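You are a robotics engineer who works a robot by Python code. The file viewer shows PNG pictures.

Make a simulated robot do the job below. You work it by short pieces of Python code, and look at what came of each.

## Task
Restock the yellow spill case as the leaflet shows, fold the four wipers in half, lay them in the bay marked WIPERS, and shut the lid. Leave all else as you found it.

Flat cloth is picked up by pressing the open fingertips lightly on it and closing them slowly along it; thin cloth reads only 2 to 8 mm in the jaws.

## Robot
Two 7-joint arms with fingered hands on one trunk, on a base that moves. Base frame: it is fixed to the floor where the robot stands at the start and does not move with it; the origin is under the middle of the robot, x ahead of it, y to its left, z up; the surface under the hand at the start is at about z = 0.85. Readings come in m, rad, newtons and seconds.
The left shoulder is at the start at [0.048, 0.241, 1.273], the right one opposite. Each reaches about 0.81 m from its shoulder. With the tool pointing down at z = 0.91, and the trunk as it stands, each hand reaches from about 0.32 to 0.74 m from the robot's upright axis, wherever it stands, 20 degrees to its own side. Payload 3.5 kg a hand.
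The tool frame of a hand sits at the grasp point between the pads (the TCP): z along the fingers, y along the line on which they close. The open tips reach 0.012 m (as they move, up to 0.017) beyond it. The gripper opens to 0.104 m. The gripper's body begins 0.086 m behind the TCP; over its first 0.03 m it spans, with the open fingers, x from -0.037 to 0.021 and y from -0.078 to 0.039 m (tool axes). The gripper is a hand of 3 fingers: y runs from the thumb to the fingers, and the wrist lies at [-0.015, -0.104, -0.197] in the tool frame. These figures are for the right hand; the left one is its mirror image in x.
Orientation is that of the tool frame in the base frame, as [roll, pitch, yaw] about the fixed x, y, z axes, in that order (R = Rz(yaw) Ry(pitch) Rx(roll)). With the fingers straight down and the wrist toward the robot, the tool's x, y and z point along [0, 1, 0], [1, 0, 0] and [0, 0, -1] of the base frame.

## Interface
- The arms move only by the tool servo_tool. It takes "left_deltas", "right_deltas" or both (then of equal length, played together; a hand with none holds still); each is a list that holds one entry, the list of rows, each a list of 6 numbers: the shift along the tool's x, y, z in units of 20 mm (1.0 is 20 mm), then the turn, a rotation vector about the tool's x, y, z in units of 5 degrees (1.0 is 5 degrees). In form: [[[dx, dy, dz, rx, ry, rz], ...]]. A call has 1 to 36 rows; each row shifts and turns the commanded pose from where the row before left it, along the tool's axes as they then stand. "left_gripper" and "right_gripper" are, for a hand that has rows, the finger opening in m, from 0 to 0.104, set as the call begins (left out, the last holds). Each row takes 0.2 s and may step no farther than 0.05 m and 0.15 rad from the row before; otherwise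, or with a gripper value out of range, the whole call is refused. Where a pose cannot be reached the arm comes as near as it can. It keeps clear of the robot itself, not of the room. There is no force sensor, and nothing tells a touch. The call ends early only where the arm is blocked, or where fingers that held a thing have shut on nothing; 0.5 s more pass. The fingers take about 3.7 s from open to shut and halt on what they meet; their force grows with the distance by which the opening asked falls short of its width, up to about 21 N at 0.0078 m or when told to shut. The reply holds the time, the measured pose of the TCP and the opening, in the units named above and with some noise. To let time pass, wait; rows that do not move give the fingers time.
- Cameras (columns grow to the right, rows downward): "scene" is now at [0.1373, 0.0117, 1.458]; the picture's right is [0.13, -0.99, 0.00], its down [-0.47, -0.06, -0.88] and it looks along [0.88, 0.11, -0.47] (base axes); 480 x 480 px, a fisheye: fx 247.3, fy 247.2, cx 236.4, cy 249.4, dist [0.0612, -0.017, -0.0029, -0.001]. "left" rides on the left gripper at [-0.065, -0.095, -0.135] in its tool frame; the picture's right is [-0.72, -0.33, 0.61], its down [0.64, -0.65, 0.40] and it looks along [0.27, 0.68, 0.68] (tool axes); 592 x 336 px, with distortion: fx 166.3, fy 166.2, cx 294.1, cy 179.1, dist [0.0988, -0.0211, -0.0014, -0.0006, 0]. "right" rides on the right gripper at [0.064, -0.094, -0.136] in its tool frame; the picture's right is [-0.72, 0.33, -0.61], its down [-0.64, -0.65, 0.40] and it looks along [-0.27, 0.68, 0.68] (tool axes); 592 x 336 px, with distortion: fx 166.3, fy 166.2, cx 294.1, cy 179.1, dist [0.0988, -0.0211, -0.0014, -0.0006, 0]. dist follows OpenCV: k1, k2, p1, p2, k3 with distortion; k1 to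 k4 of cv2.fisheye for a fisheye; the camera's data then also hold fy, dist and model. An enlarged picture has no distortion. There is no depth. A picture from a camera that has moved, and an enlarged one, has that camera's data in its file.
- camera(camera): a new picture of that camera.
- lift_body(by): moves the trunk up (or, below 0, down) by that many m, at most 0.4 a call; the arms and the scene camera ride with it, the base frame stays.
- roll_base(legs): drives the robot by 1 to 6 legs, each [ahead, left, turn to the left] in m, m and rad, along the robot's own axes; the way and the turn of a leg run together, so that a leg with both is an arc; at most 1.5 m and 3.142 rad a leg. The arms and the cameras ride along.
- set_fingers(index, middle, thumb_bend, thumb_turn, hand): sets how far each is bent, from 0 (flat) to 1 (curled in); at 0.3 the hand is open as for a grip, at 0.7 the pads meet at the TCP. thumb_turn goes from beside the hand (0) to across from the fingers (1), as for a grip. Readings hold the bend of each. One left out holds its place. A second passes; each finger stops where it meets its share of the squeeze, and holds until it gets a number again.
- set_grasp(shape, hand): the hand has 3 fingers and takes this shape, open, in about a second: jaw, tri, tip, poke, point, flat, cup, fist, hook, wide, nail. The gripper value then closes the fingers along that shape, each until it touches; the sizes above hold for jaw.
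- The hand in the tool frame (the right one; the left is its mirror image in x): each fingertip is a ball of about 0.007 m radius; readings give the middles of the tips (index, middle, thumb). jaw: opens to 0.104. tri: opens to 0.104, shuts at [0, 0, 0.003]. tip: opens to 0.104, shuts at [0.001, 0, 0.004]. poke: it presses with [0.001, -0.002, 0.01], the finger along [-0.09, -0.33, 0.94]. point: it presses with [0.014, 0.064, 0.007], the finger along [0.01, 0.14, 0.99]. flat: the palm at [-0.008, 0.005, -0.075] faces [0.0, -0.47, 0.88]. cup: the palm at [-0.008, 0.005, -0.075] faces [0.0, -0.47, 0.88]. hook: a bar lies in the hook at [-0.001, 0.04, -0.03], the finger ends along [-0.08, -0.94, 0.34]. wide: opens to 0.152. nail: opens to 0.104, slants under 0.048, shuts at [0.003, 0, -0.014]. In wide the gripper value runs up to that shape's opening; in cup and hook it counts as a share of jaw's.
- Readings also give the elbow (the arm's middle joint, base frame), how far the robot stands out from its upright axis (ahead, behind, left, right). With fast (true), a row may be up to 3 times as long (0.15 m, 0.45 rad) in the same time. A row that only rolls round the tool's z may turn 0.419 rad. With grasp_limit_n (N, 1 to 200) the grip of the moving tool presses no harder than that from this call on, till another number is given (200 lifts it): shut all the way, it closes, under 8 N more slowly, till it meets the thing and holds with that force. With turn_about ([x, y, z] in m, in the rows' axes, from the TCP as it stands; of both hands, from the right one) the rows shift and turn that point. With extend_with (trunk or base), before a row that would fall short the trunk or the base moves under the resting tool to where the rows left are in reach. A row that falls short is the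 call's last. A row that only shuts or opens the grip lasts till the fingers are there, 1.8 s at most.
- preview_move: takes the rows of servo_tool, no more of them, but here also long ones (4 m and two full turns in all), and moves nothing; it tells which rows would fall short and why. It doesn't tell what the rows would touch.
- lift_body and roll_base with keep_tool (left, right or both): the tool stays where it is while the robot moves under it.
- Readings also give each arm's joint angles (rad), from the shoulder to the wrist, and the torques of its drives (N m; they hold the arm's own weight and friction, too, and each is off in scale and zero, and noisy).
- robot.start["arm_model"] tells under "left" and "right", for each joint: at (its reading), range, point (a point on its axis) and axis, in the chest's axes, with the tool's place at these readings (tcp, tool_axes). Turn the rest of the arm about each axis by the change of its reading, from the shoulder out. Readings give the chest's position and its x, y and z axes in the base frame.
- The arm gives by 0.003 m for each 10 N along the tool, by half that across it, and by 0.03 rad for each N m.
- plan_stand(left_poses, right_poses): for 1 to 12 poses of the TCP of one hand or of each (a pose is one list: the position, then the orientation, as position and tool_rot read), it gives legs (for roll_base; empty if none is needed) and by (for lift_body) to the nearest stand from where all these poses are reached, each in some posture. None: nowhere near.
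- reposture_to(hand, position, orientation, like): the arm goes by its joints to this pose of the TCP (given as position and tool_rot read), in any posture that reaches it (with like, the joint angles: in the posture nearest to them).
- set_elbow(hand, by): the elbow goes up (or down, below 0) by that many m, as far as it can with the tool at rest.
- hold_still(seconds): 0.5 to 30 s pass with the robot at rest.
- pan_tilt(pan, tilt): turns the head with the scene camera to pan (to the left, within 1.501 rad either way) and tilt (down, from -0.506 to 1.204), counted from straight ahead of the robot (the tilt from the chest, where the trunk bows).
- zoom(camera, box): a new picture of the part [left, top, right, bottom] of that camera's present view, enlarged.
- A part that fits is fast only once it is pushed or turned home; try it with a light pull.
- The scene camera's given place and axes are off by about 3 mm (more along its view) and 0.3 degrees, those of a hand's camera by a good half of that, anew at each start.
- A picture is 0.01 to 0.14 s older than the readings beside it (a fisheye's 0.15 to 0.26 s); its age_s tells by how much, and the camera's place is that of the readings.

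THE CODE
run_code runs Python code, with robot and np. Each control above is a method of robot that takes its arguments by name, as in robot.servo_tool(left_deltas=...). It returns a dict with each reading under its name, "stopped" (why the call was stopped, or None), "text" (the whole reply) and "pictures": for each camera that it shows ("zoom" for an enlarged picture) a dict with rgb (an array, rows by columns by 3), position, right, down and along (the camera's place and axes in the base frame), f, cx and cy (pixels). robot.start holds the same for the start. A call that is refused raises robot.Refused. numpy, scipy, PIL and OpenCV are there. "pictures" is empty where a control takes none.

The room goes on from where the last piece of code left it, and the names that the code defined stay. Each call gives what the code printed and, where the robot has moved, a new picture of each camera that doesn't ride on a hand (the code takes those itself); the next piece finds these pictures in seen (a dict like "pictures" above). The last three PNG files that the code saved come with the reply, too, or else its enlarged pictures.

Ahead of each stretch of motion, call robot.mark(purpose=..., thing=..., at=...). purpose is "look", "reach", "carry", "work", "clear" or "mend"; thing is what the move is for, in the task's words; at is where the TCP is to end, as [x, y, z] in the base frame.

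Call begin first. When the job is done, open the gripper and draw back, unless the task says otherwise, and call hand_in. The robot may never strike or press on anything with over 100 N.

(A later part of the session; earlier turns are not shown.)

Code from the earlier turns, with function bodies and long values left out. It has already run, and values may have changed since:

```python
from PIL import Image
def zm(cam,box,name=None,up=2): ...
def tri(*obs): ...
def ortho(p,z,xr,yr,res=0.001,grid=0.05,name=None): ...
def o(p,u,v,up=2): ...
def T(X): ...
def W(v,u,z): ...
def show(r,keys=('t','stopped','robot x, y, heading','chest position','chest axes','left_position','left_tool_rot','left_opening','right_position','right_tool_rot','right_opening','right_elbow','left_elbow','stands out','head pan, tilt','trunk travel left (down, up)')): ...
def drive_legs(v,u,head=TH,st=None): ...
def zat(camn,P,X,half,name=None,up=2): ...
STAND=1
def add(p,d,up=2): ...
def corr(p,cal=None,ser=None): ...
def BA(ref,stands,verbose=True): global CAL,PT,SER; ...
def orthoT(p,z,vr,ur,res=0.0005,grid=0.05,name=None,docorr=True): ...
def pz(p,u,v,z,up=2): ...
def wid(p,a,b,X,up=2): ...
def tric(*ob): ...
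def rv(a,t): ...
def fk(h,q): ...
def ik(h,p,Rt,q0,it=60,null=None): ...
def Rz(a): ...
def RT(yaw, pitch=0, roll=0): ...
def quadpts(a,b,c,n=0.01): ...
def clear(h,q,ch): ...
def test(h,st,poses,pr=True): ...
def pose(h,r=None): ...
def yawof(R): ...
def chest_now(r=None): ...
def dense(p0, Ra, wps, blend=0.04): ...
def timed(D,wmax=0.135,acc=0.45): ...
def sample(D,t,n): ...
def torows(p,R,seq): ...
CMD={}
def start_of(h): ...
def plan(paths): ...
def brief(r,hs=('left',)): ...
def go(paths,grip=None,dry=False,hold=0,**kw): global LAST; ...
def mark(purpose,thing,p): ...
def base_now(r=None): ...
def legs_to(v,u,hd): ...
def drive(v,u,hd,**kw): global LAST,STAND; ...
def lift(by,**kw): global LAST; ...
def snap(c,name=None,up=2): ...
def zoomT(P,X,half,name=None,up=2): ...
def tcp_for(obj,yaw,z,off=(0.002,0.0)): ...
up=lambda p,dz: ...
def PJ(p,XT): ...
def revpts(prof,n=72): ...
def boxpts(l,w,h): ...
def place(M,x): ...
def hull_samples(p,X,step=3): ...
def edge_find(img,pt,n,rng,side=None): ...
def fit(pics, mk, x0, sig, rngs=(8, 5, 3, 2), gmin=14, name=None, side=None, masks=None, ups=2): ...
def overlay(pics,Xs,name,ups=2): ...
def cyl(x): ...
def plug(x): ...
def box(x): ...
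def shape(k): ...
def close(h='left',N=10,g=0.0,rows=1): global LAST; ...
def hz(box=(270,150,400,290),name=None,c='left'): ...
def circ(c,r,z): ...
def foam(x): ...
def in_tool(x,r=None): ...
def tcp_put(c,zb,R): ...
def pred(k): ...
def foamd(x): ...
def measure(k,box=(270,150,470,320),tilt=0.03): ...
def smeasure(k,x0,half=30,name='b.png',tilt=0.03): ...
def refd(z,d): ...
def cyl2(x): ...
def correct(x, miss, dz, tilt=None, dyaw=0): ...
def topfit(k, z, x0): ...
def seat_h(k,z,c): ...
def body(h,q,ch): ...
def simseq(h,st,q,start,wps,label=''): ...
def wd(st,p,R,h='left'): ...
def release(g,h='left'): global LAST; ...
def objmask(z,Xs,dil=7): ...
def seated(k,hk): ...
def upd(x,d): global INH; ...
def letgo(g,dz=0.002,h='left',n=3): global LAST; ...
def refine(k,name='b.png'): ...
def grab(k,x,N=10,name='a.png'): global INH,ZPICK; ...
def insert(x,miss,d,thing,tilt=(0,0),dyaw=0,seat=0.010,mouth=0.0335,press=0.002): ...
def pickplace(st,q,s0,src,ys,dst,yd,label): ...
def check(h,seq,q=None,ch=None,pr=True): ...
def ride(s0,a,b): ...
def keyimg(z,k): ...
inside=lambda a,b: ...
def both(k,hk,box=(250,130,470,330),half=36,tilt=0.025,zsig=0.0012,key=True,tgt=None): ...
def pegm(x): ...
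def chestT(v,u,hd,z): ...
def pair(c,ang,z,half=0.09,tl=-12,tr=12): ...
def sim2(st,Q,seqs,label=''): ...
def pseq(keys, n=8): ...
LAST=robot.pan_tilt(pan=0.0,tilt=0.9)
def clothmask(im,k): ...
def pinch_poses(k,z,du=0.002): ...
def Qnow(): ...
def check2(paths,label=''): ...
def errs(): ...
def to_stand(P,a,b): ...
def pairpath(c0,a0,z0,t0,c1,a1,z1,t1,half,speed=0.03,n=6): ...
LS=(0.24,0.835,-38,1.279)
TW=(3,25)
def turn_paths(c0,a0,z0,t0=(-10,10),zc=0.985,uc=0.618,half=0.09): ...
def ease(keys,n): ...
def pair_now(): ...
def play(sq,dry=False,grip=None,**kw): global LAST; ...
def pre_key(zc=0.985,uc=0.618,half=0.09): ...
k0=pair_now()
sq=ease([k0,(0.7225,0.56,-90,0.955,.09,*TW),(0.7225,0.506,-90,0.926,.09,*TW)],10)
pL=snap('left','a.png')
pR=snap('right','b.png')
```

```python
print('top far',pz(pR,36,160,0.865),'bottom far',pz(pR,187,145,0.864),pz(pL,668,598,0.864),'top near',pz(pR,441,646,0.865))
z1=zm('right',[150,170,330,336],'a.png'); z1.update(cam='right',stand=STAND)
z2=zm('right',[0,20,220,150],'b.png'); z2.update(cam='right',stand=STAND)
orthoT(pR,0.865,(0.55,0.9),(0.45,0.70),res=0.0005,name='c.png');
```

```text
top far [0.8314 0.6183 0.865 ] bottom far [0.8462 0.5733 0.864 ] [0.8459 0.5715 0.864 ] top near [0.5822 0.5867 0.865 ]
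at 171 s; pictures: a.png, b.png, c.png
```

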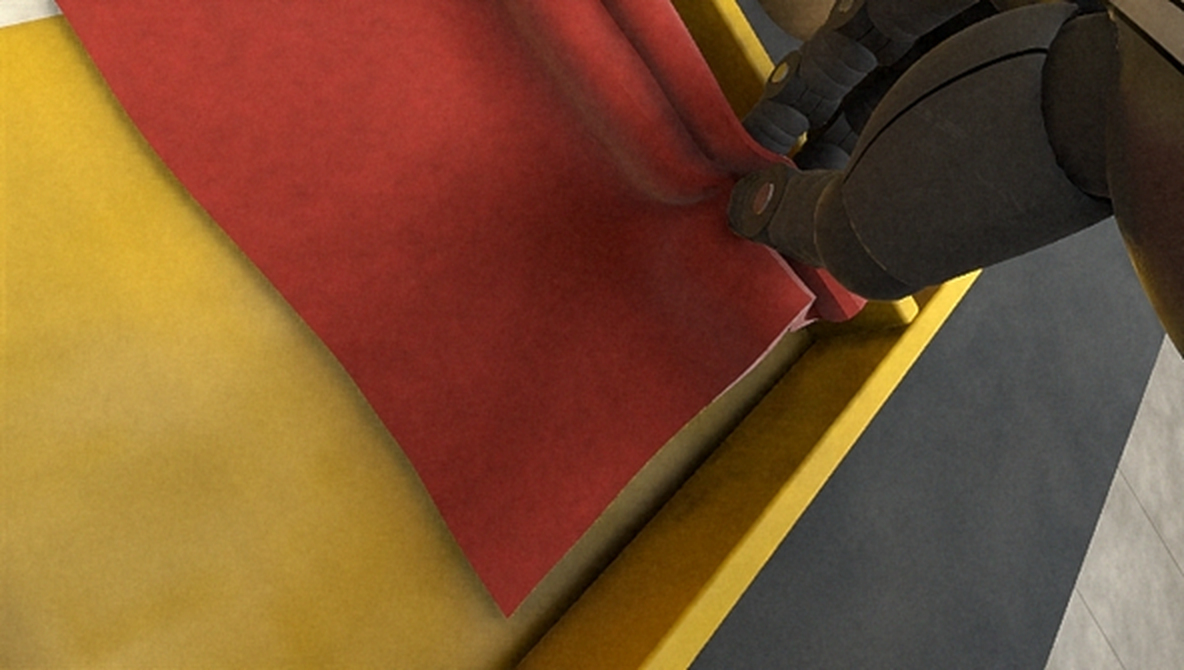

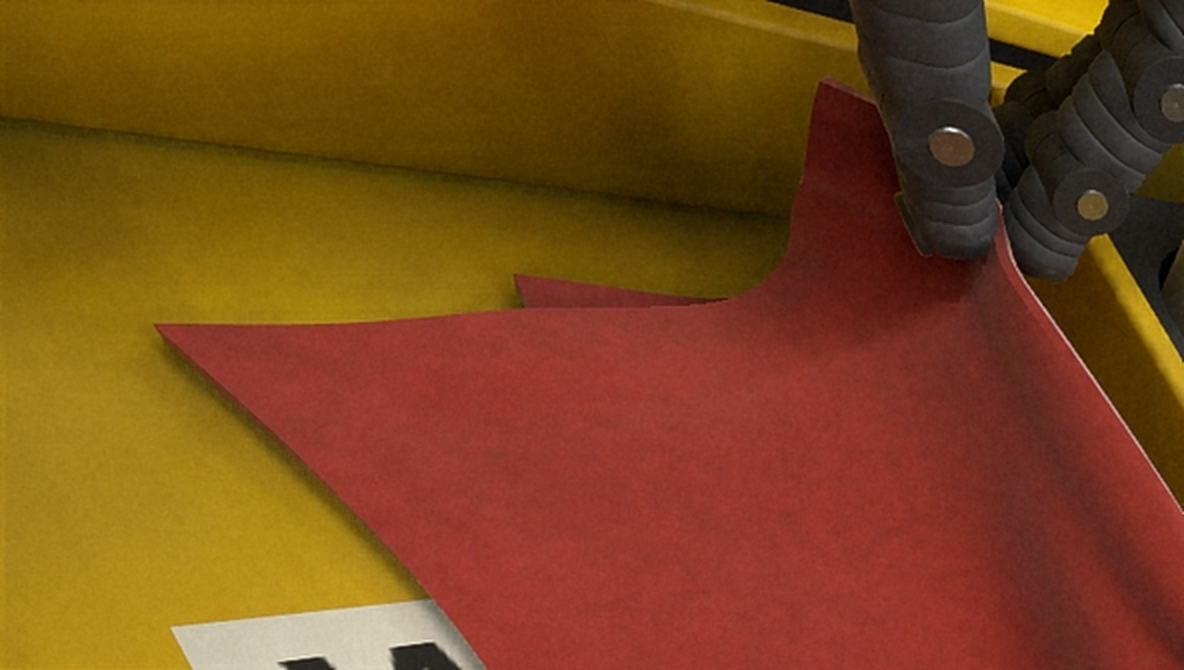

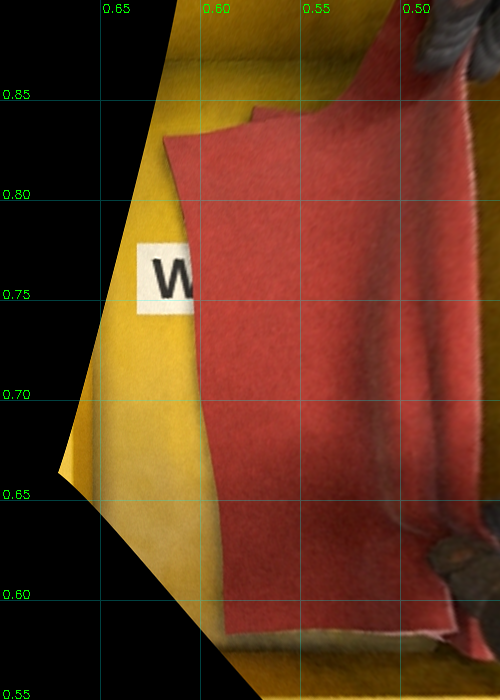

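```python
mark('mend','red wiper',(0.8125,0.55,0.895))
k0=pair_now()
sq=ease([k0,(0.725,0.535,-90,0.975,.09,*TW),(0.727,0.58,-90,1.005,.09,*TW),(0.727,0.615,-90,1.005,.09,*TW)],11); sim2(chest_now(),Qnow(),sq,'relay')
play(sq); errs()
pL=snap('left','a.png'); pR=snap('right','b.png'); zoomT(snap('scene'),(0.66,0.62,0.91),55,'c.png');
```

```text
relay    ik 0.000 0.000 env 0.052 arms 0.041 j6 L 0.96..1.16 R 1.59..1.84 L [ 1.1  0.6 -0.9  1.3  1.3 -1.2 -0.4] R [ 1.5 -0.1 -1.6  1.5 -2.3  1.8 -1.1]
t 173.5 stopped=None | left [0.8168 0.6149 1.0052] yaw -87.2 zax [ 0.002 -0.003 -1.   ] open 0.0000 elbow [0.7  0.97 1.16] | right [0.6369 0.6155 1.005 ] yaw -65.2 zax [ 0. -0. -1.] open 0.0022 elbow [0.4  0.49 1.23]
left err [-0.0002 -0.0001  0.0002]
right err [-0.0001  0.0005  0.    ]
at 175 s; pictures: scene, a.png, b.png, c.png
```

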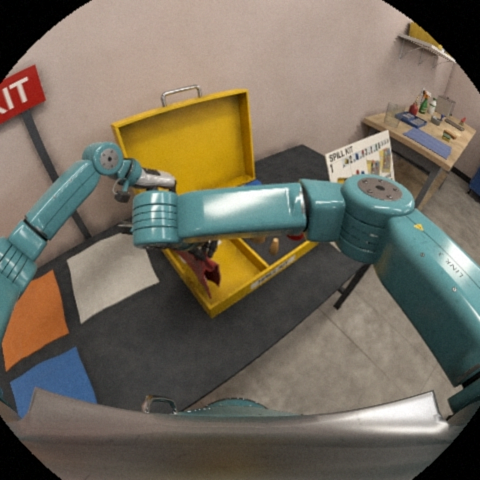

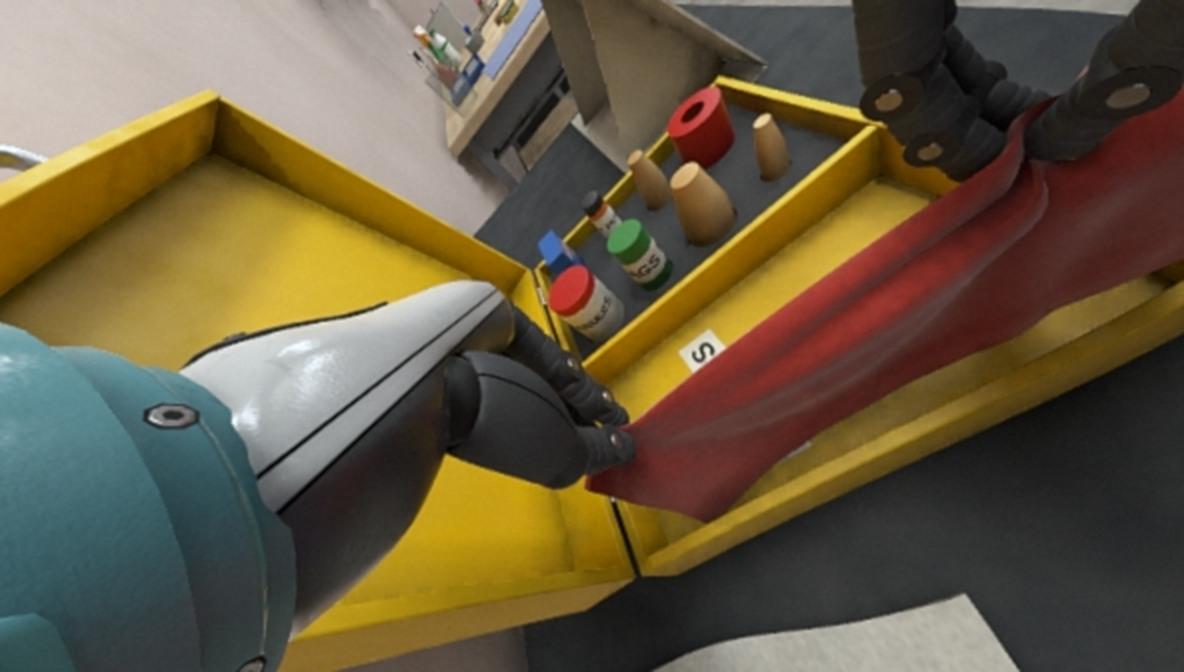

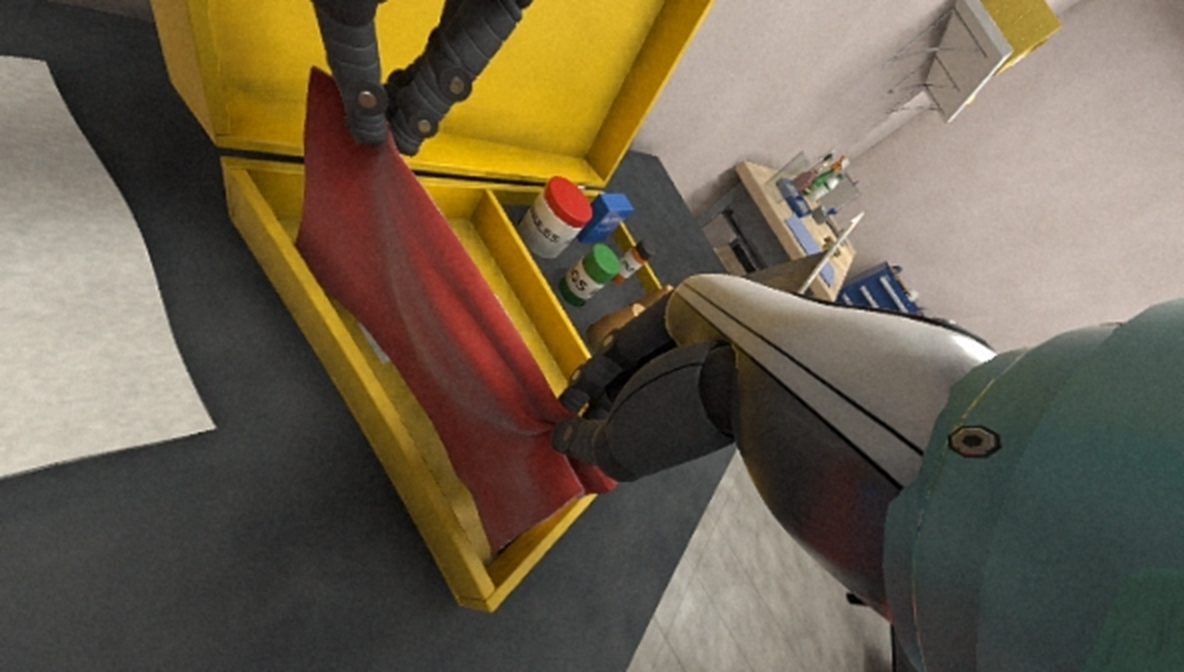

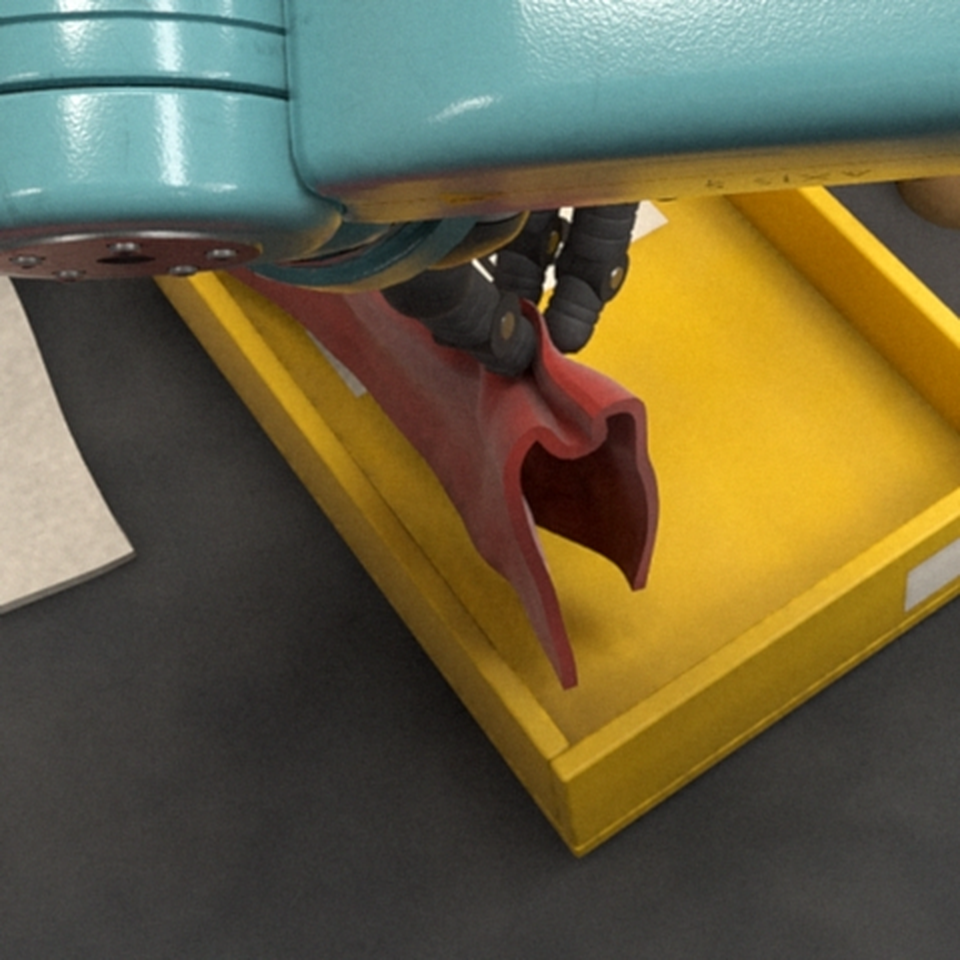

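```python
k0=pair_now()
sq=ease([k0,(0.727,0.612,-90,0.965,.09,*TW),(0.727,0.588,-90,0.935,.09,*TW),(0.727,0.552,-90,0.912,.09,*TW)],11)
play(sq); errs()
pL=snap('left','a.png'); pR=snap('right','b.png'); zoomT(snap('scene'),(0.66,0.58,0.89),55,'c.png');
```

```text
t 181.3 stopped=None | left [0.8169 0.5523 0.9124] yaw -87.2 zax [ 0.002 -0.001 -1.   ] open 0.0000 elbow [0.67 0.89 1.14] | right [0.6371 0.5518 0.9122] yaw -65.1 zax [-0.001  0.001 -1.   ] open 0.0022 elbow [0.37 0.46 1.18]
left err [-0.0001  0.0003  0.0004]
right err [ 0.0001 -0.0002  0.0002]
at 181 s; pictures: scene, a.png, b.png, c.png
```

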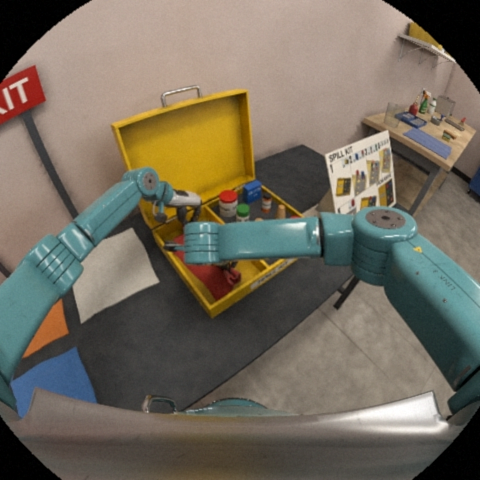

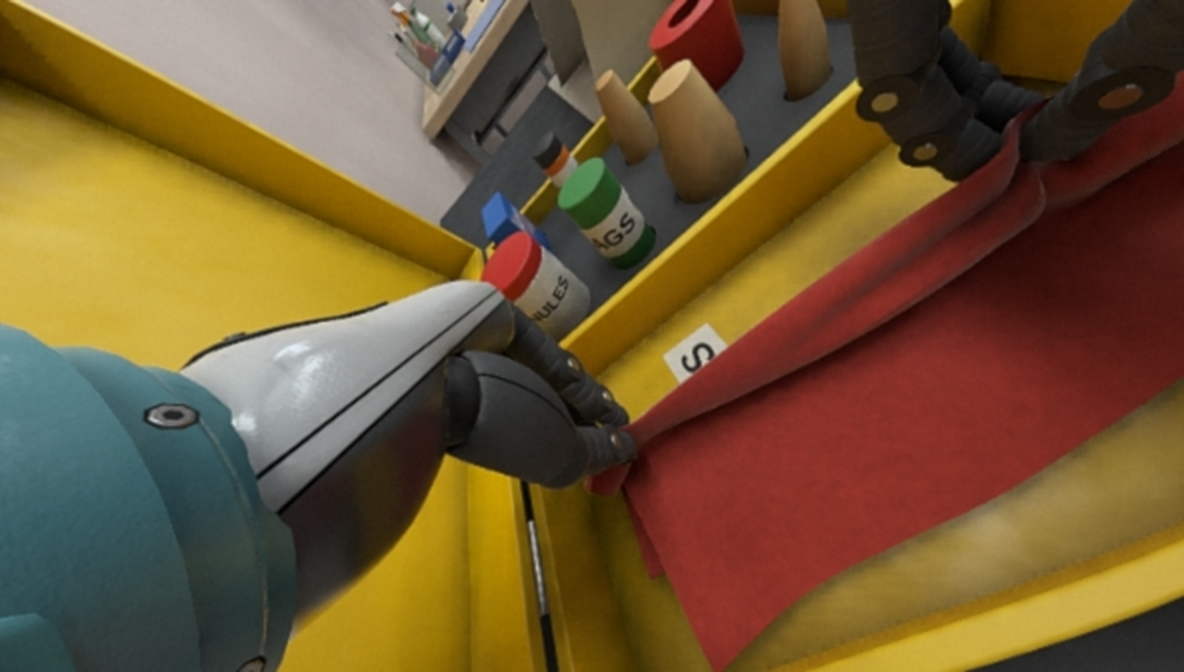

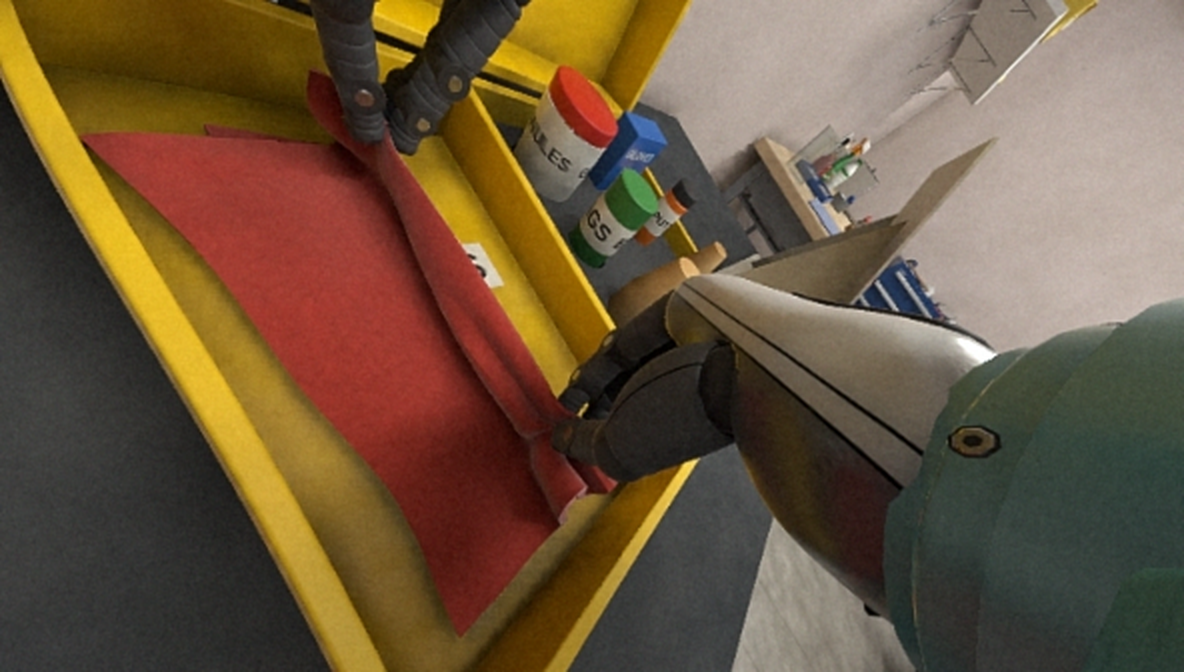

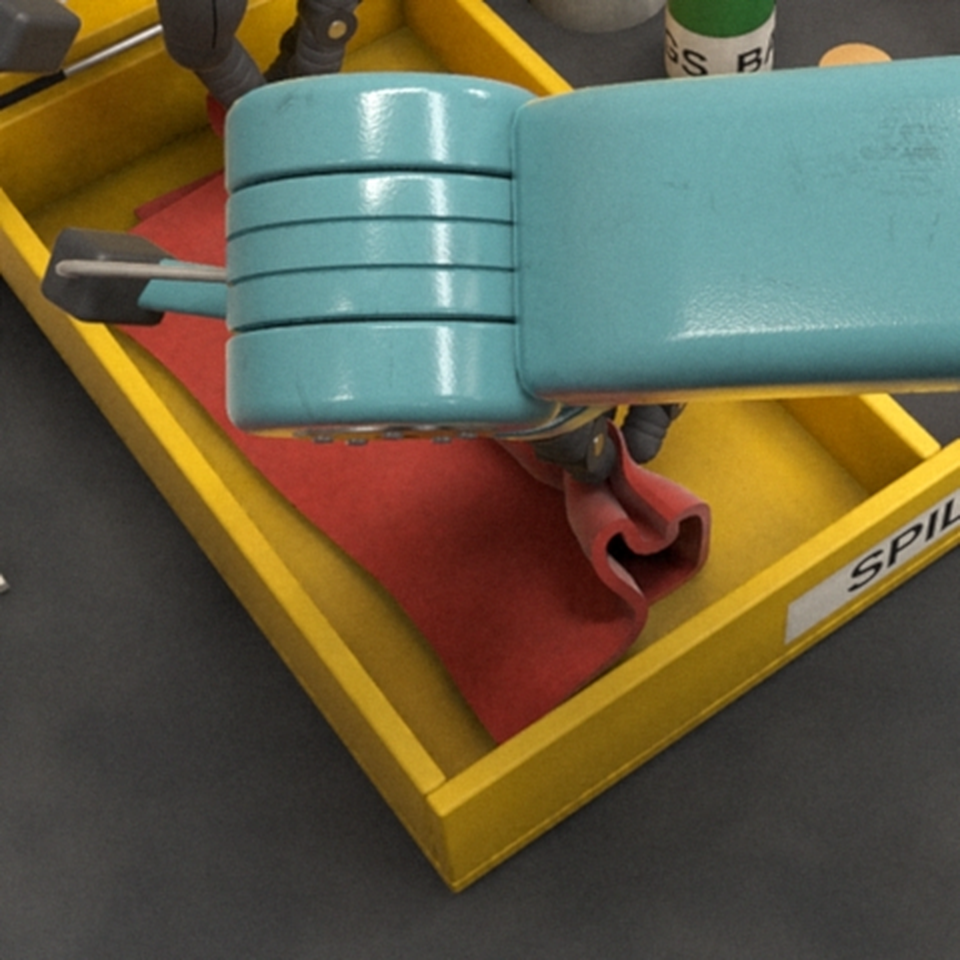

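```python
print('top far',pz(pR,82,134,0.865),'bottom far',pz(pR,204,124,0.864),pz(pL,649,578,0.864),'top near',pz(pR,461,637,0.865))
k0=pair_now()
sq=ease([k0,(0.727,0.523,-90,0.895,.09,*TW)],4)
play(sq)
mark('clear','red wiper',(0.817,0.535,0.95))
k0=pair_now()
sq=ease([k0,k0,k0,k0,(0.727,0.528,-90,0.915,.09,*TW),(0.727,0.545,-90,0.95,.09,*TW)],11)
play(sq,grip={'left':0.022,'right':0.022})
pL=snap('left','a.png'); pR=snap('right','b.png'); zoomT(snap('scene'),(0.68,0.56,0.89),55,'c.png');
```

```text
top far [0.8358 0.6499 0.865 ] bottom far [0.8497 0.6121 0.864 ] [0.8499 0.609  0.864 ] top near [0.5876 0.6275 0.865 ]
t 182.5 stopped=None | left [0.817  0.523  0.8948] yaw -87.2 zax [ 0.002 -0.001 -1.   ] open 0.0000 elbow [0.65 0.83 1.16] | right [0.6365 0.523  0.8956] yaw -65.1 zax [-0.001  0.001 -1.   ] open 0.0022 elbow [0.36 0.45 1.18]
t 185.9 stopped=None | left [0.8172 0.5452 0.9501] yaw -87.2 zax [ 0.004 -0.003 -1.   ] open 0.0212 elbow [0.68 0.89 1.15] | right [0.6368 0.5448 0.9502] yaw -65.2 zax [ 0. -0. -1.] open 0.0227 elbow [0.37 0.45 1.2 ]
at 186 s; pictures: scene, a.png, b.png, c.png
```

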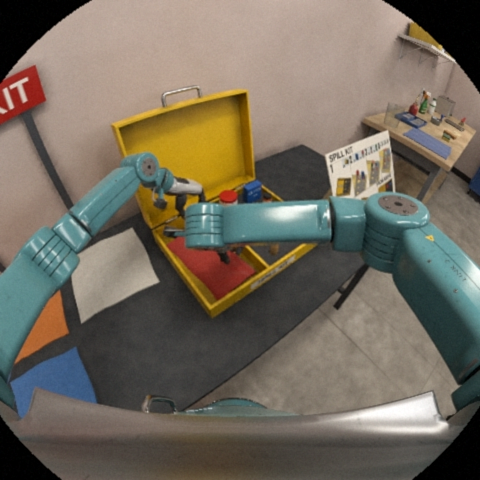

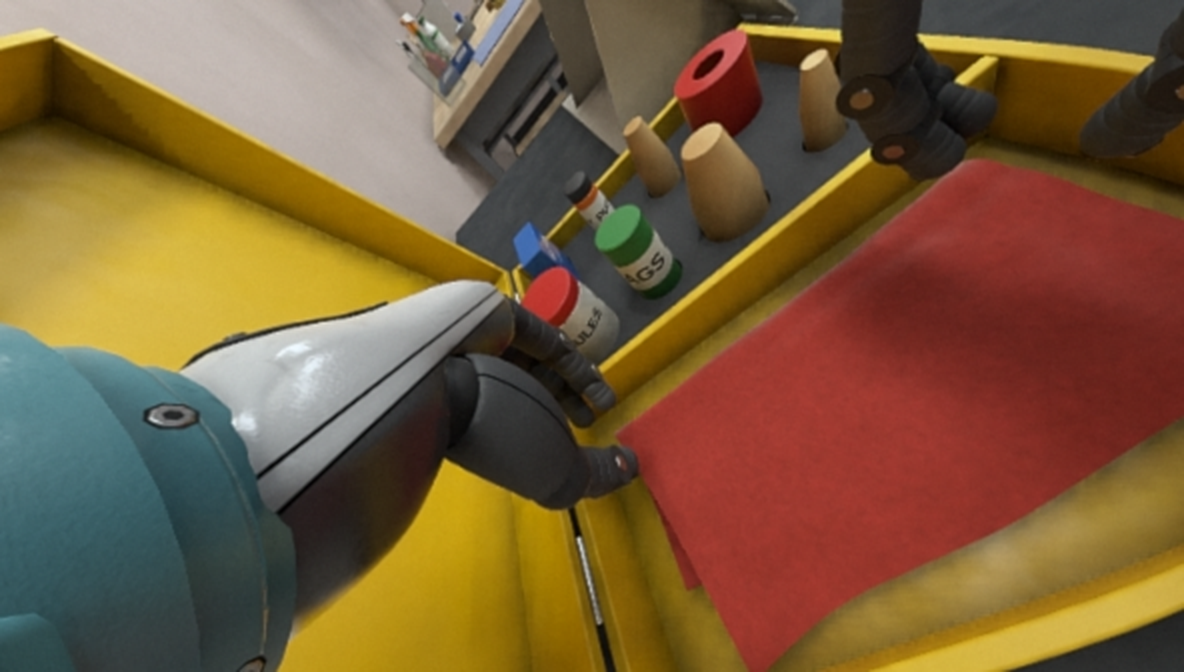

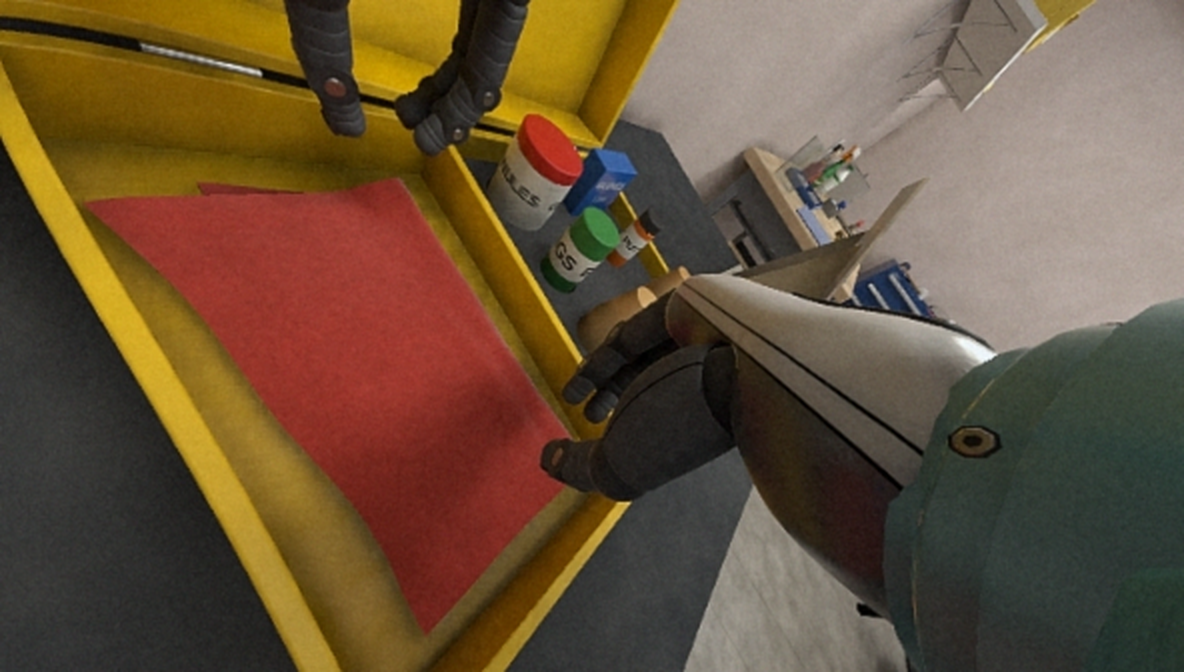

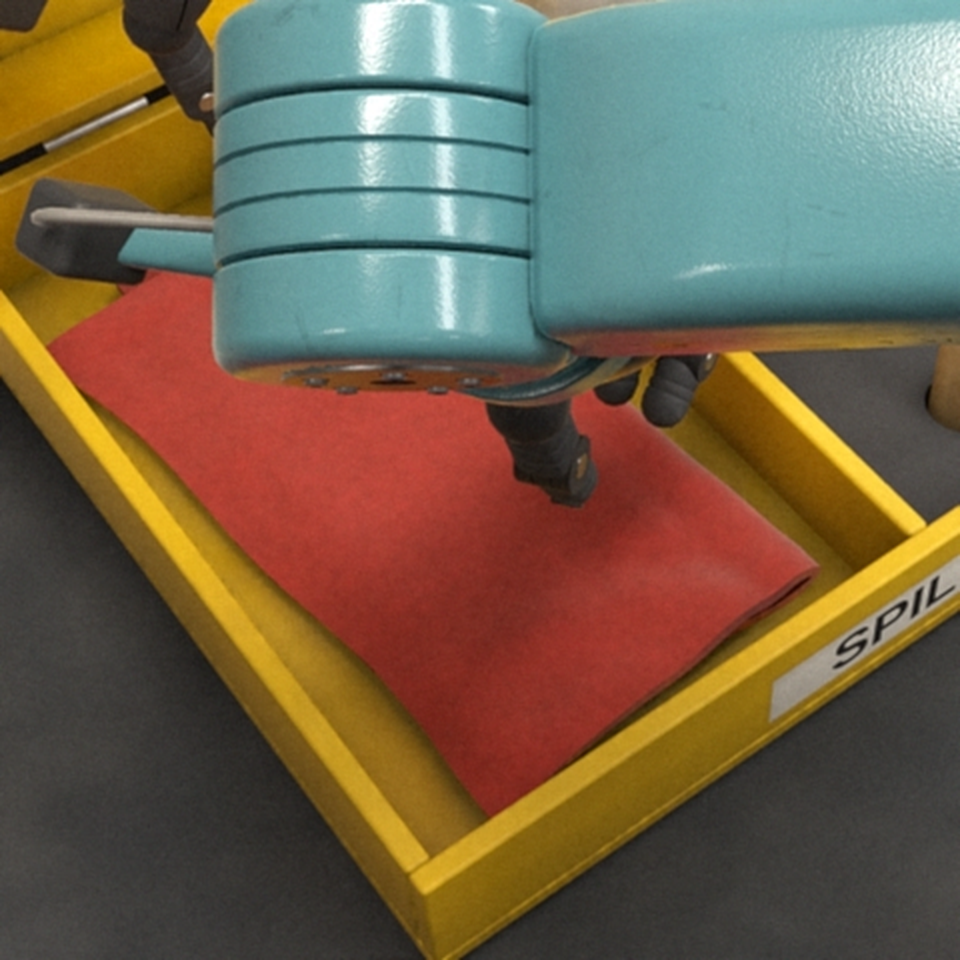

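```python
print('top far',pz(pR,86,203,0.866),'bottom far',pz(pR,197,183,0.864),pz(pL,687,590,0.864),'top near',pz(pR,426,634,0.866),'crease far',tric(o(pR,400,179),o(pL,616,437)))
a=orthoT(pR,0.867,(0.55,0.9),(0.45,0.70),res=0.0005); b=orthoT(pL,0.867,(0.55,0.9),(0.45,0.70),res=0.0005)
Image.fromarray(np.concatenate([a,b],1)).save('a.png')
zoomT(snap('scene'),(0.6,0.55,0.87),25,'b.png');
```

```text
top far [0.8344 0.6495 0.866 ] bottom far [0.8495 0.611  0.864 ] [0.8499 0.6083 0.864 ] top near [0.5878 0.6241 0.866 ] crease far (array([0.8463, 0.5136, 0.883 ]), [0.0002, 0.0002])
at 186 s; pictures: a.png, b.png
```

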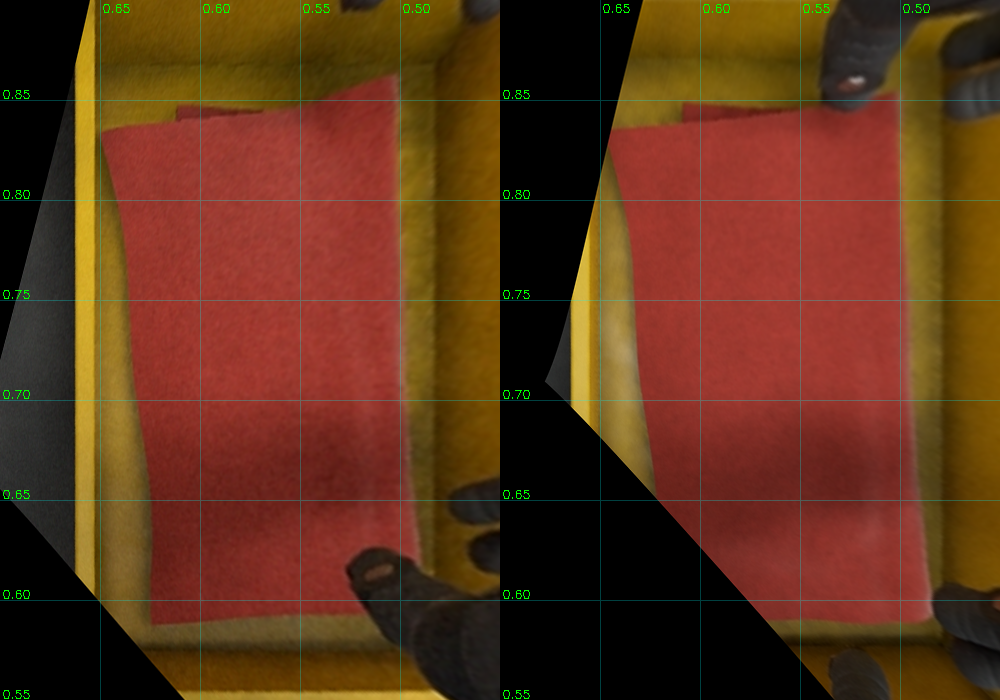

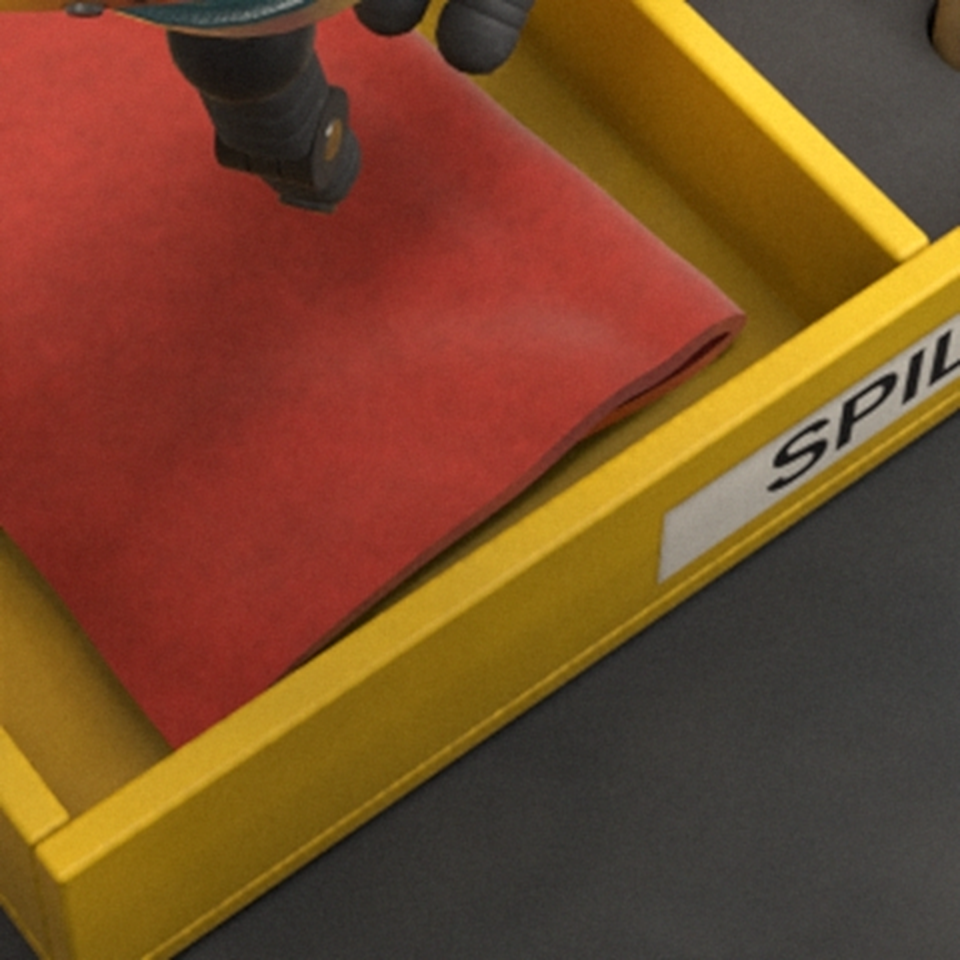

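```python
Rl=CMD['left'][1]; a=np.array([0.795,0.593,0.8775])
mark('mend','red wiper',a+[0.006,-0.024,0])
go({'left':[(up(a,0.025),Rl,0.025,0.015),(a,Rl,0.01)]}); errs()
pR0=snap('right')
go({'left':[(a+[0.006,-0.024,0],Rl,0.008)]}); errs()
pL=snap('left','b.png'); pR=snap('right')
Image.fromarray(np.concatenate([orthoT(p,0.867,(0.55,0.9),(0.45,0.70),res=0.0005) for p in (pR0,pR)],1)).save('a.png')
```

```text
t 187.6 stopped=None | left [0.7955 0.5934 0.8781] yaw -87.2 zax [ 0.004 -0.003 -1.   ] open 0.0212 elbow [0.67 0.94 1.11]
left err [0.0005 0.0004 0.0006]
right err [-0.0003 -0.0001  0.    ]
t 189.0 stopped=None | left [0.8014 0.5689 0.8782] yaw -87.2 zax [ 0.002 -0.003 -1.   ] open 0.0216 elbow [0.67 0.91 1.12]
left err [ 0.0004 -0.0001  0.0007]
right err [-0.0003  0.0001  0.    ]
at 189 s; pictures: scene, b.png, a.png
```

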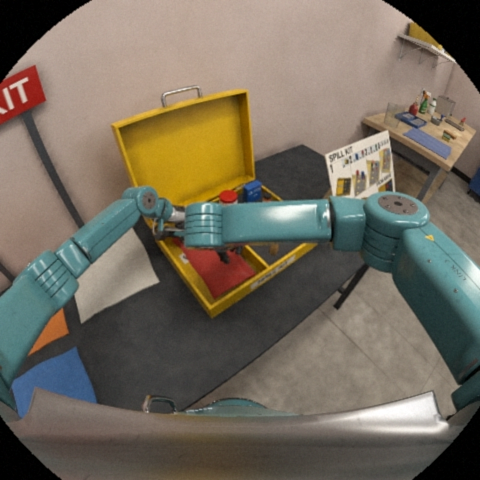

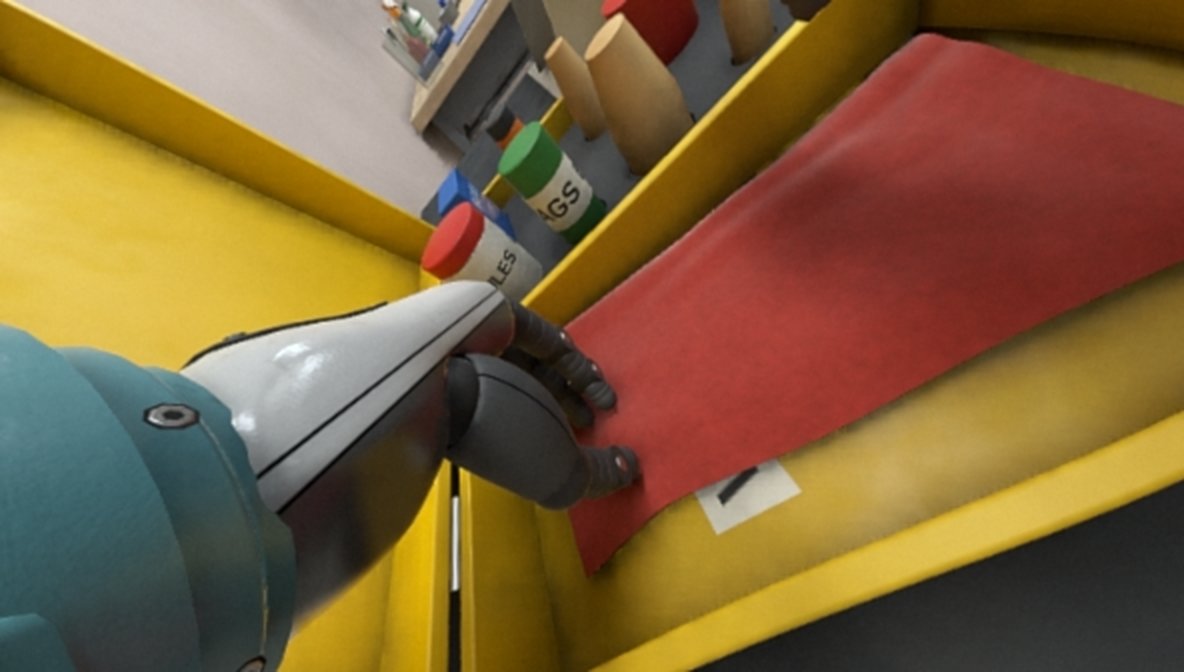

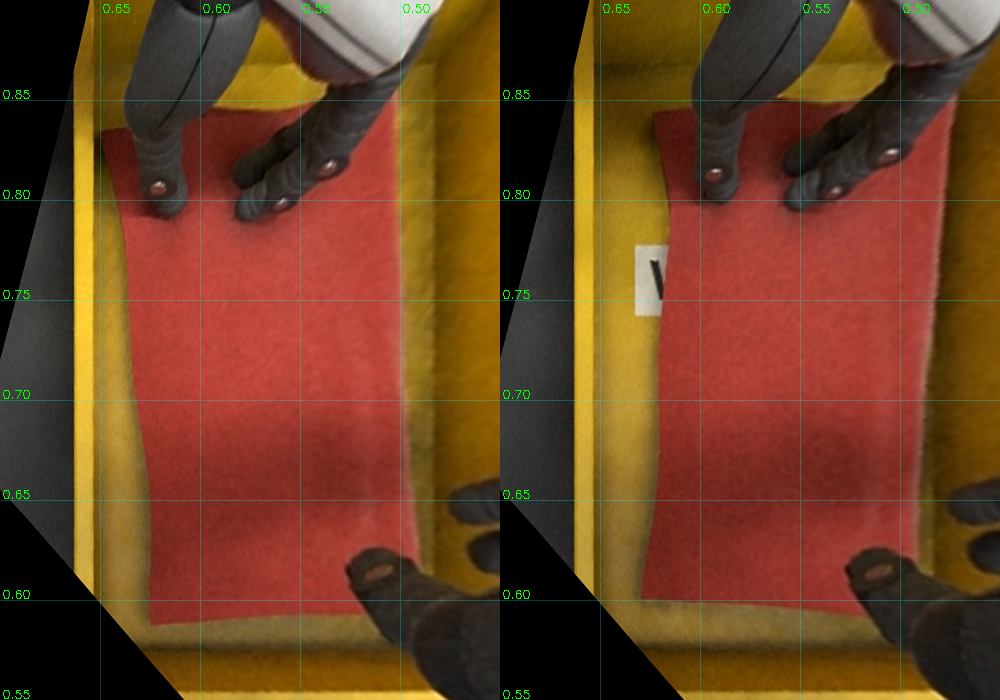

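```python
go({'left':[(a+[0.004,-0.004,0],Rl,0.008)]})
b=np.array([0.808,0.623,0.8745]); Rb=RT(-5)
pr_,Rr=CMD['right']
paths={'left':[(a+[0.004,-0.004,0.05],Rl,0.03,0.025),(np.array([0.80,0.61,0.945]),RT(-40),0.03,0.02),(up(b,0.05),Rb,0.03)],
       'right':[(np.array([0.56,0.50,1.0]),RT(-45),0.04,0.05),(np.array([0.50,0.46,1.04]),RT(-25),0.04)]}
check2(paths)
mark('mend','red wiper',b)
go(paths,grip={'left':0.034,'right':0.038})
pL=snap('left','b.png'); pR=snap('right'); S=snap('scene'); zS=zoomT(S,(0.75,0.58,0.87),55,'c.png')
Image.fromarray(np.concatenate([orthoT(p,0.866,(0.55,0.9),(0.45,0.70),res=0.0005) for p in (pL,pR,zS)],1)).save('a.png')
```

```text
t 190.1 stopped=None | left [0.7991 0.5884 0.878 ] yaw -87.2 zax [ 0.004 -0.003 -1.   ] open 0.0230 elbow [0.67 0.93 1.11]
         ik 0.000 0.000 env 0.015 arms 0.052 j6 L 0.93..1.58 R 1.25..1.65 L [ 0.9  0.3 -0.9  1.4  0.2 -1.6  1.3] R [ 1.7  0.8 -1.7  2.3 -2.3  1.3 -1.8]
t 193.4 stopped=None | left [0.8084 0.6228 0.9246] yaw -5.1 zax [ 0.003 -0.002 -1.   ] open 0.0346 elbow [0.65 0.92 1.1 ] | right [0.4993 0.46   1.0409] yaw -24.9 zax [ 0.002  0.003 -1.   ] open 0.0371 elbow [0.18 0.32 1.27]
at 193 s; pictures: scene, b.png, c.png, a.png
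```

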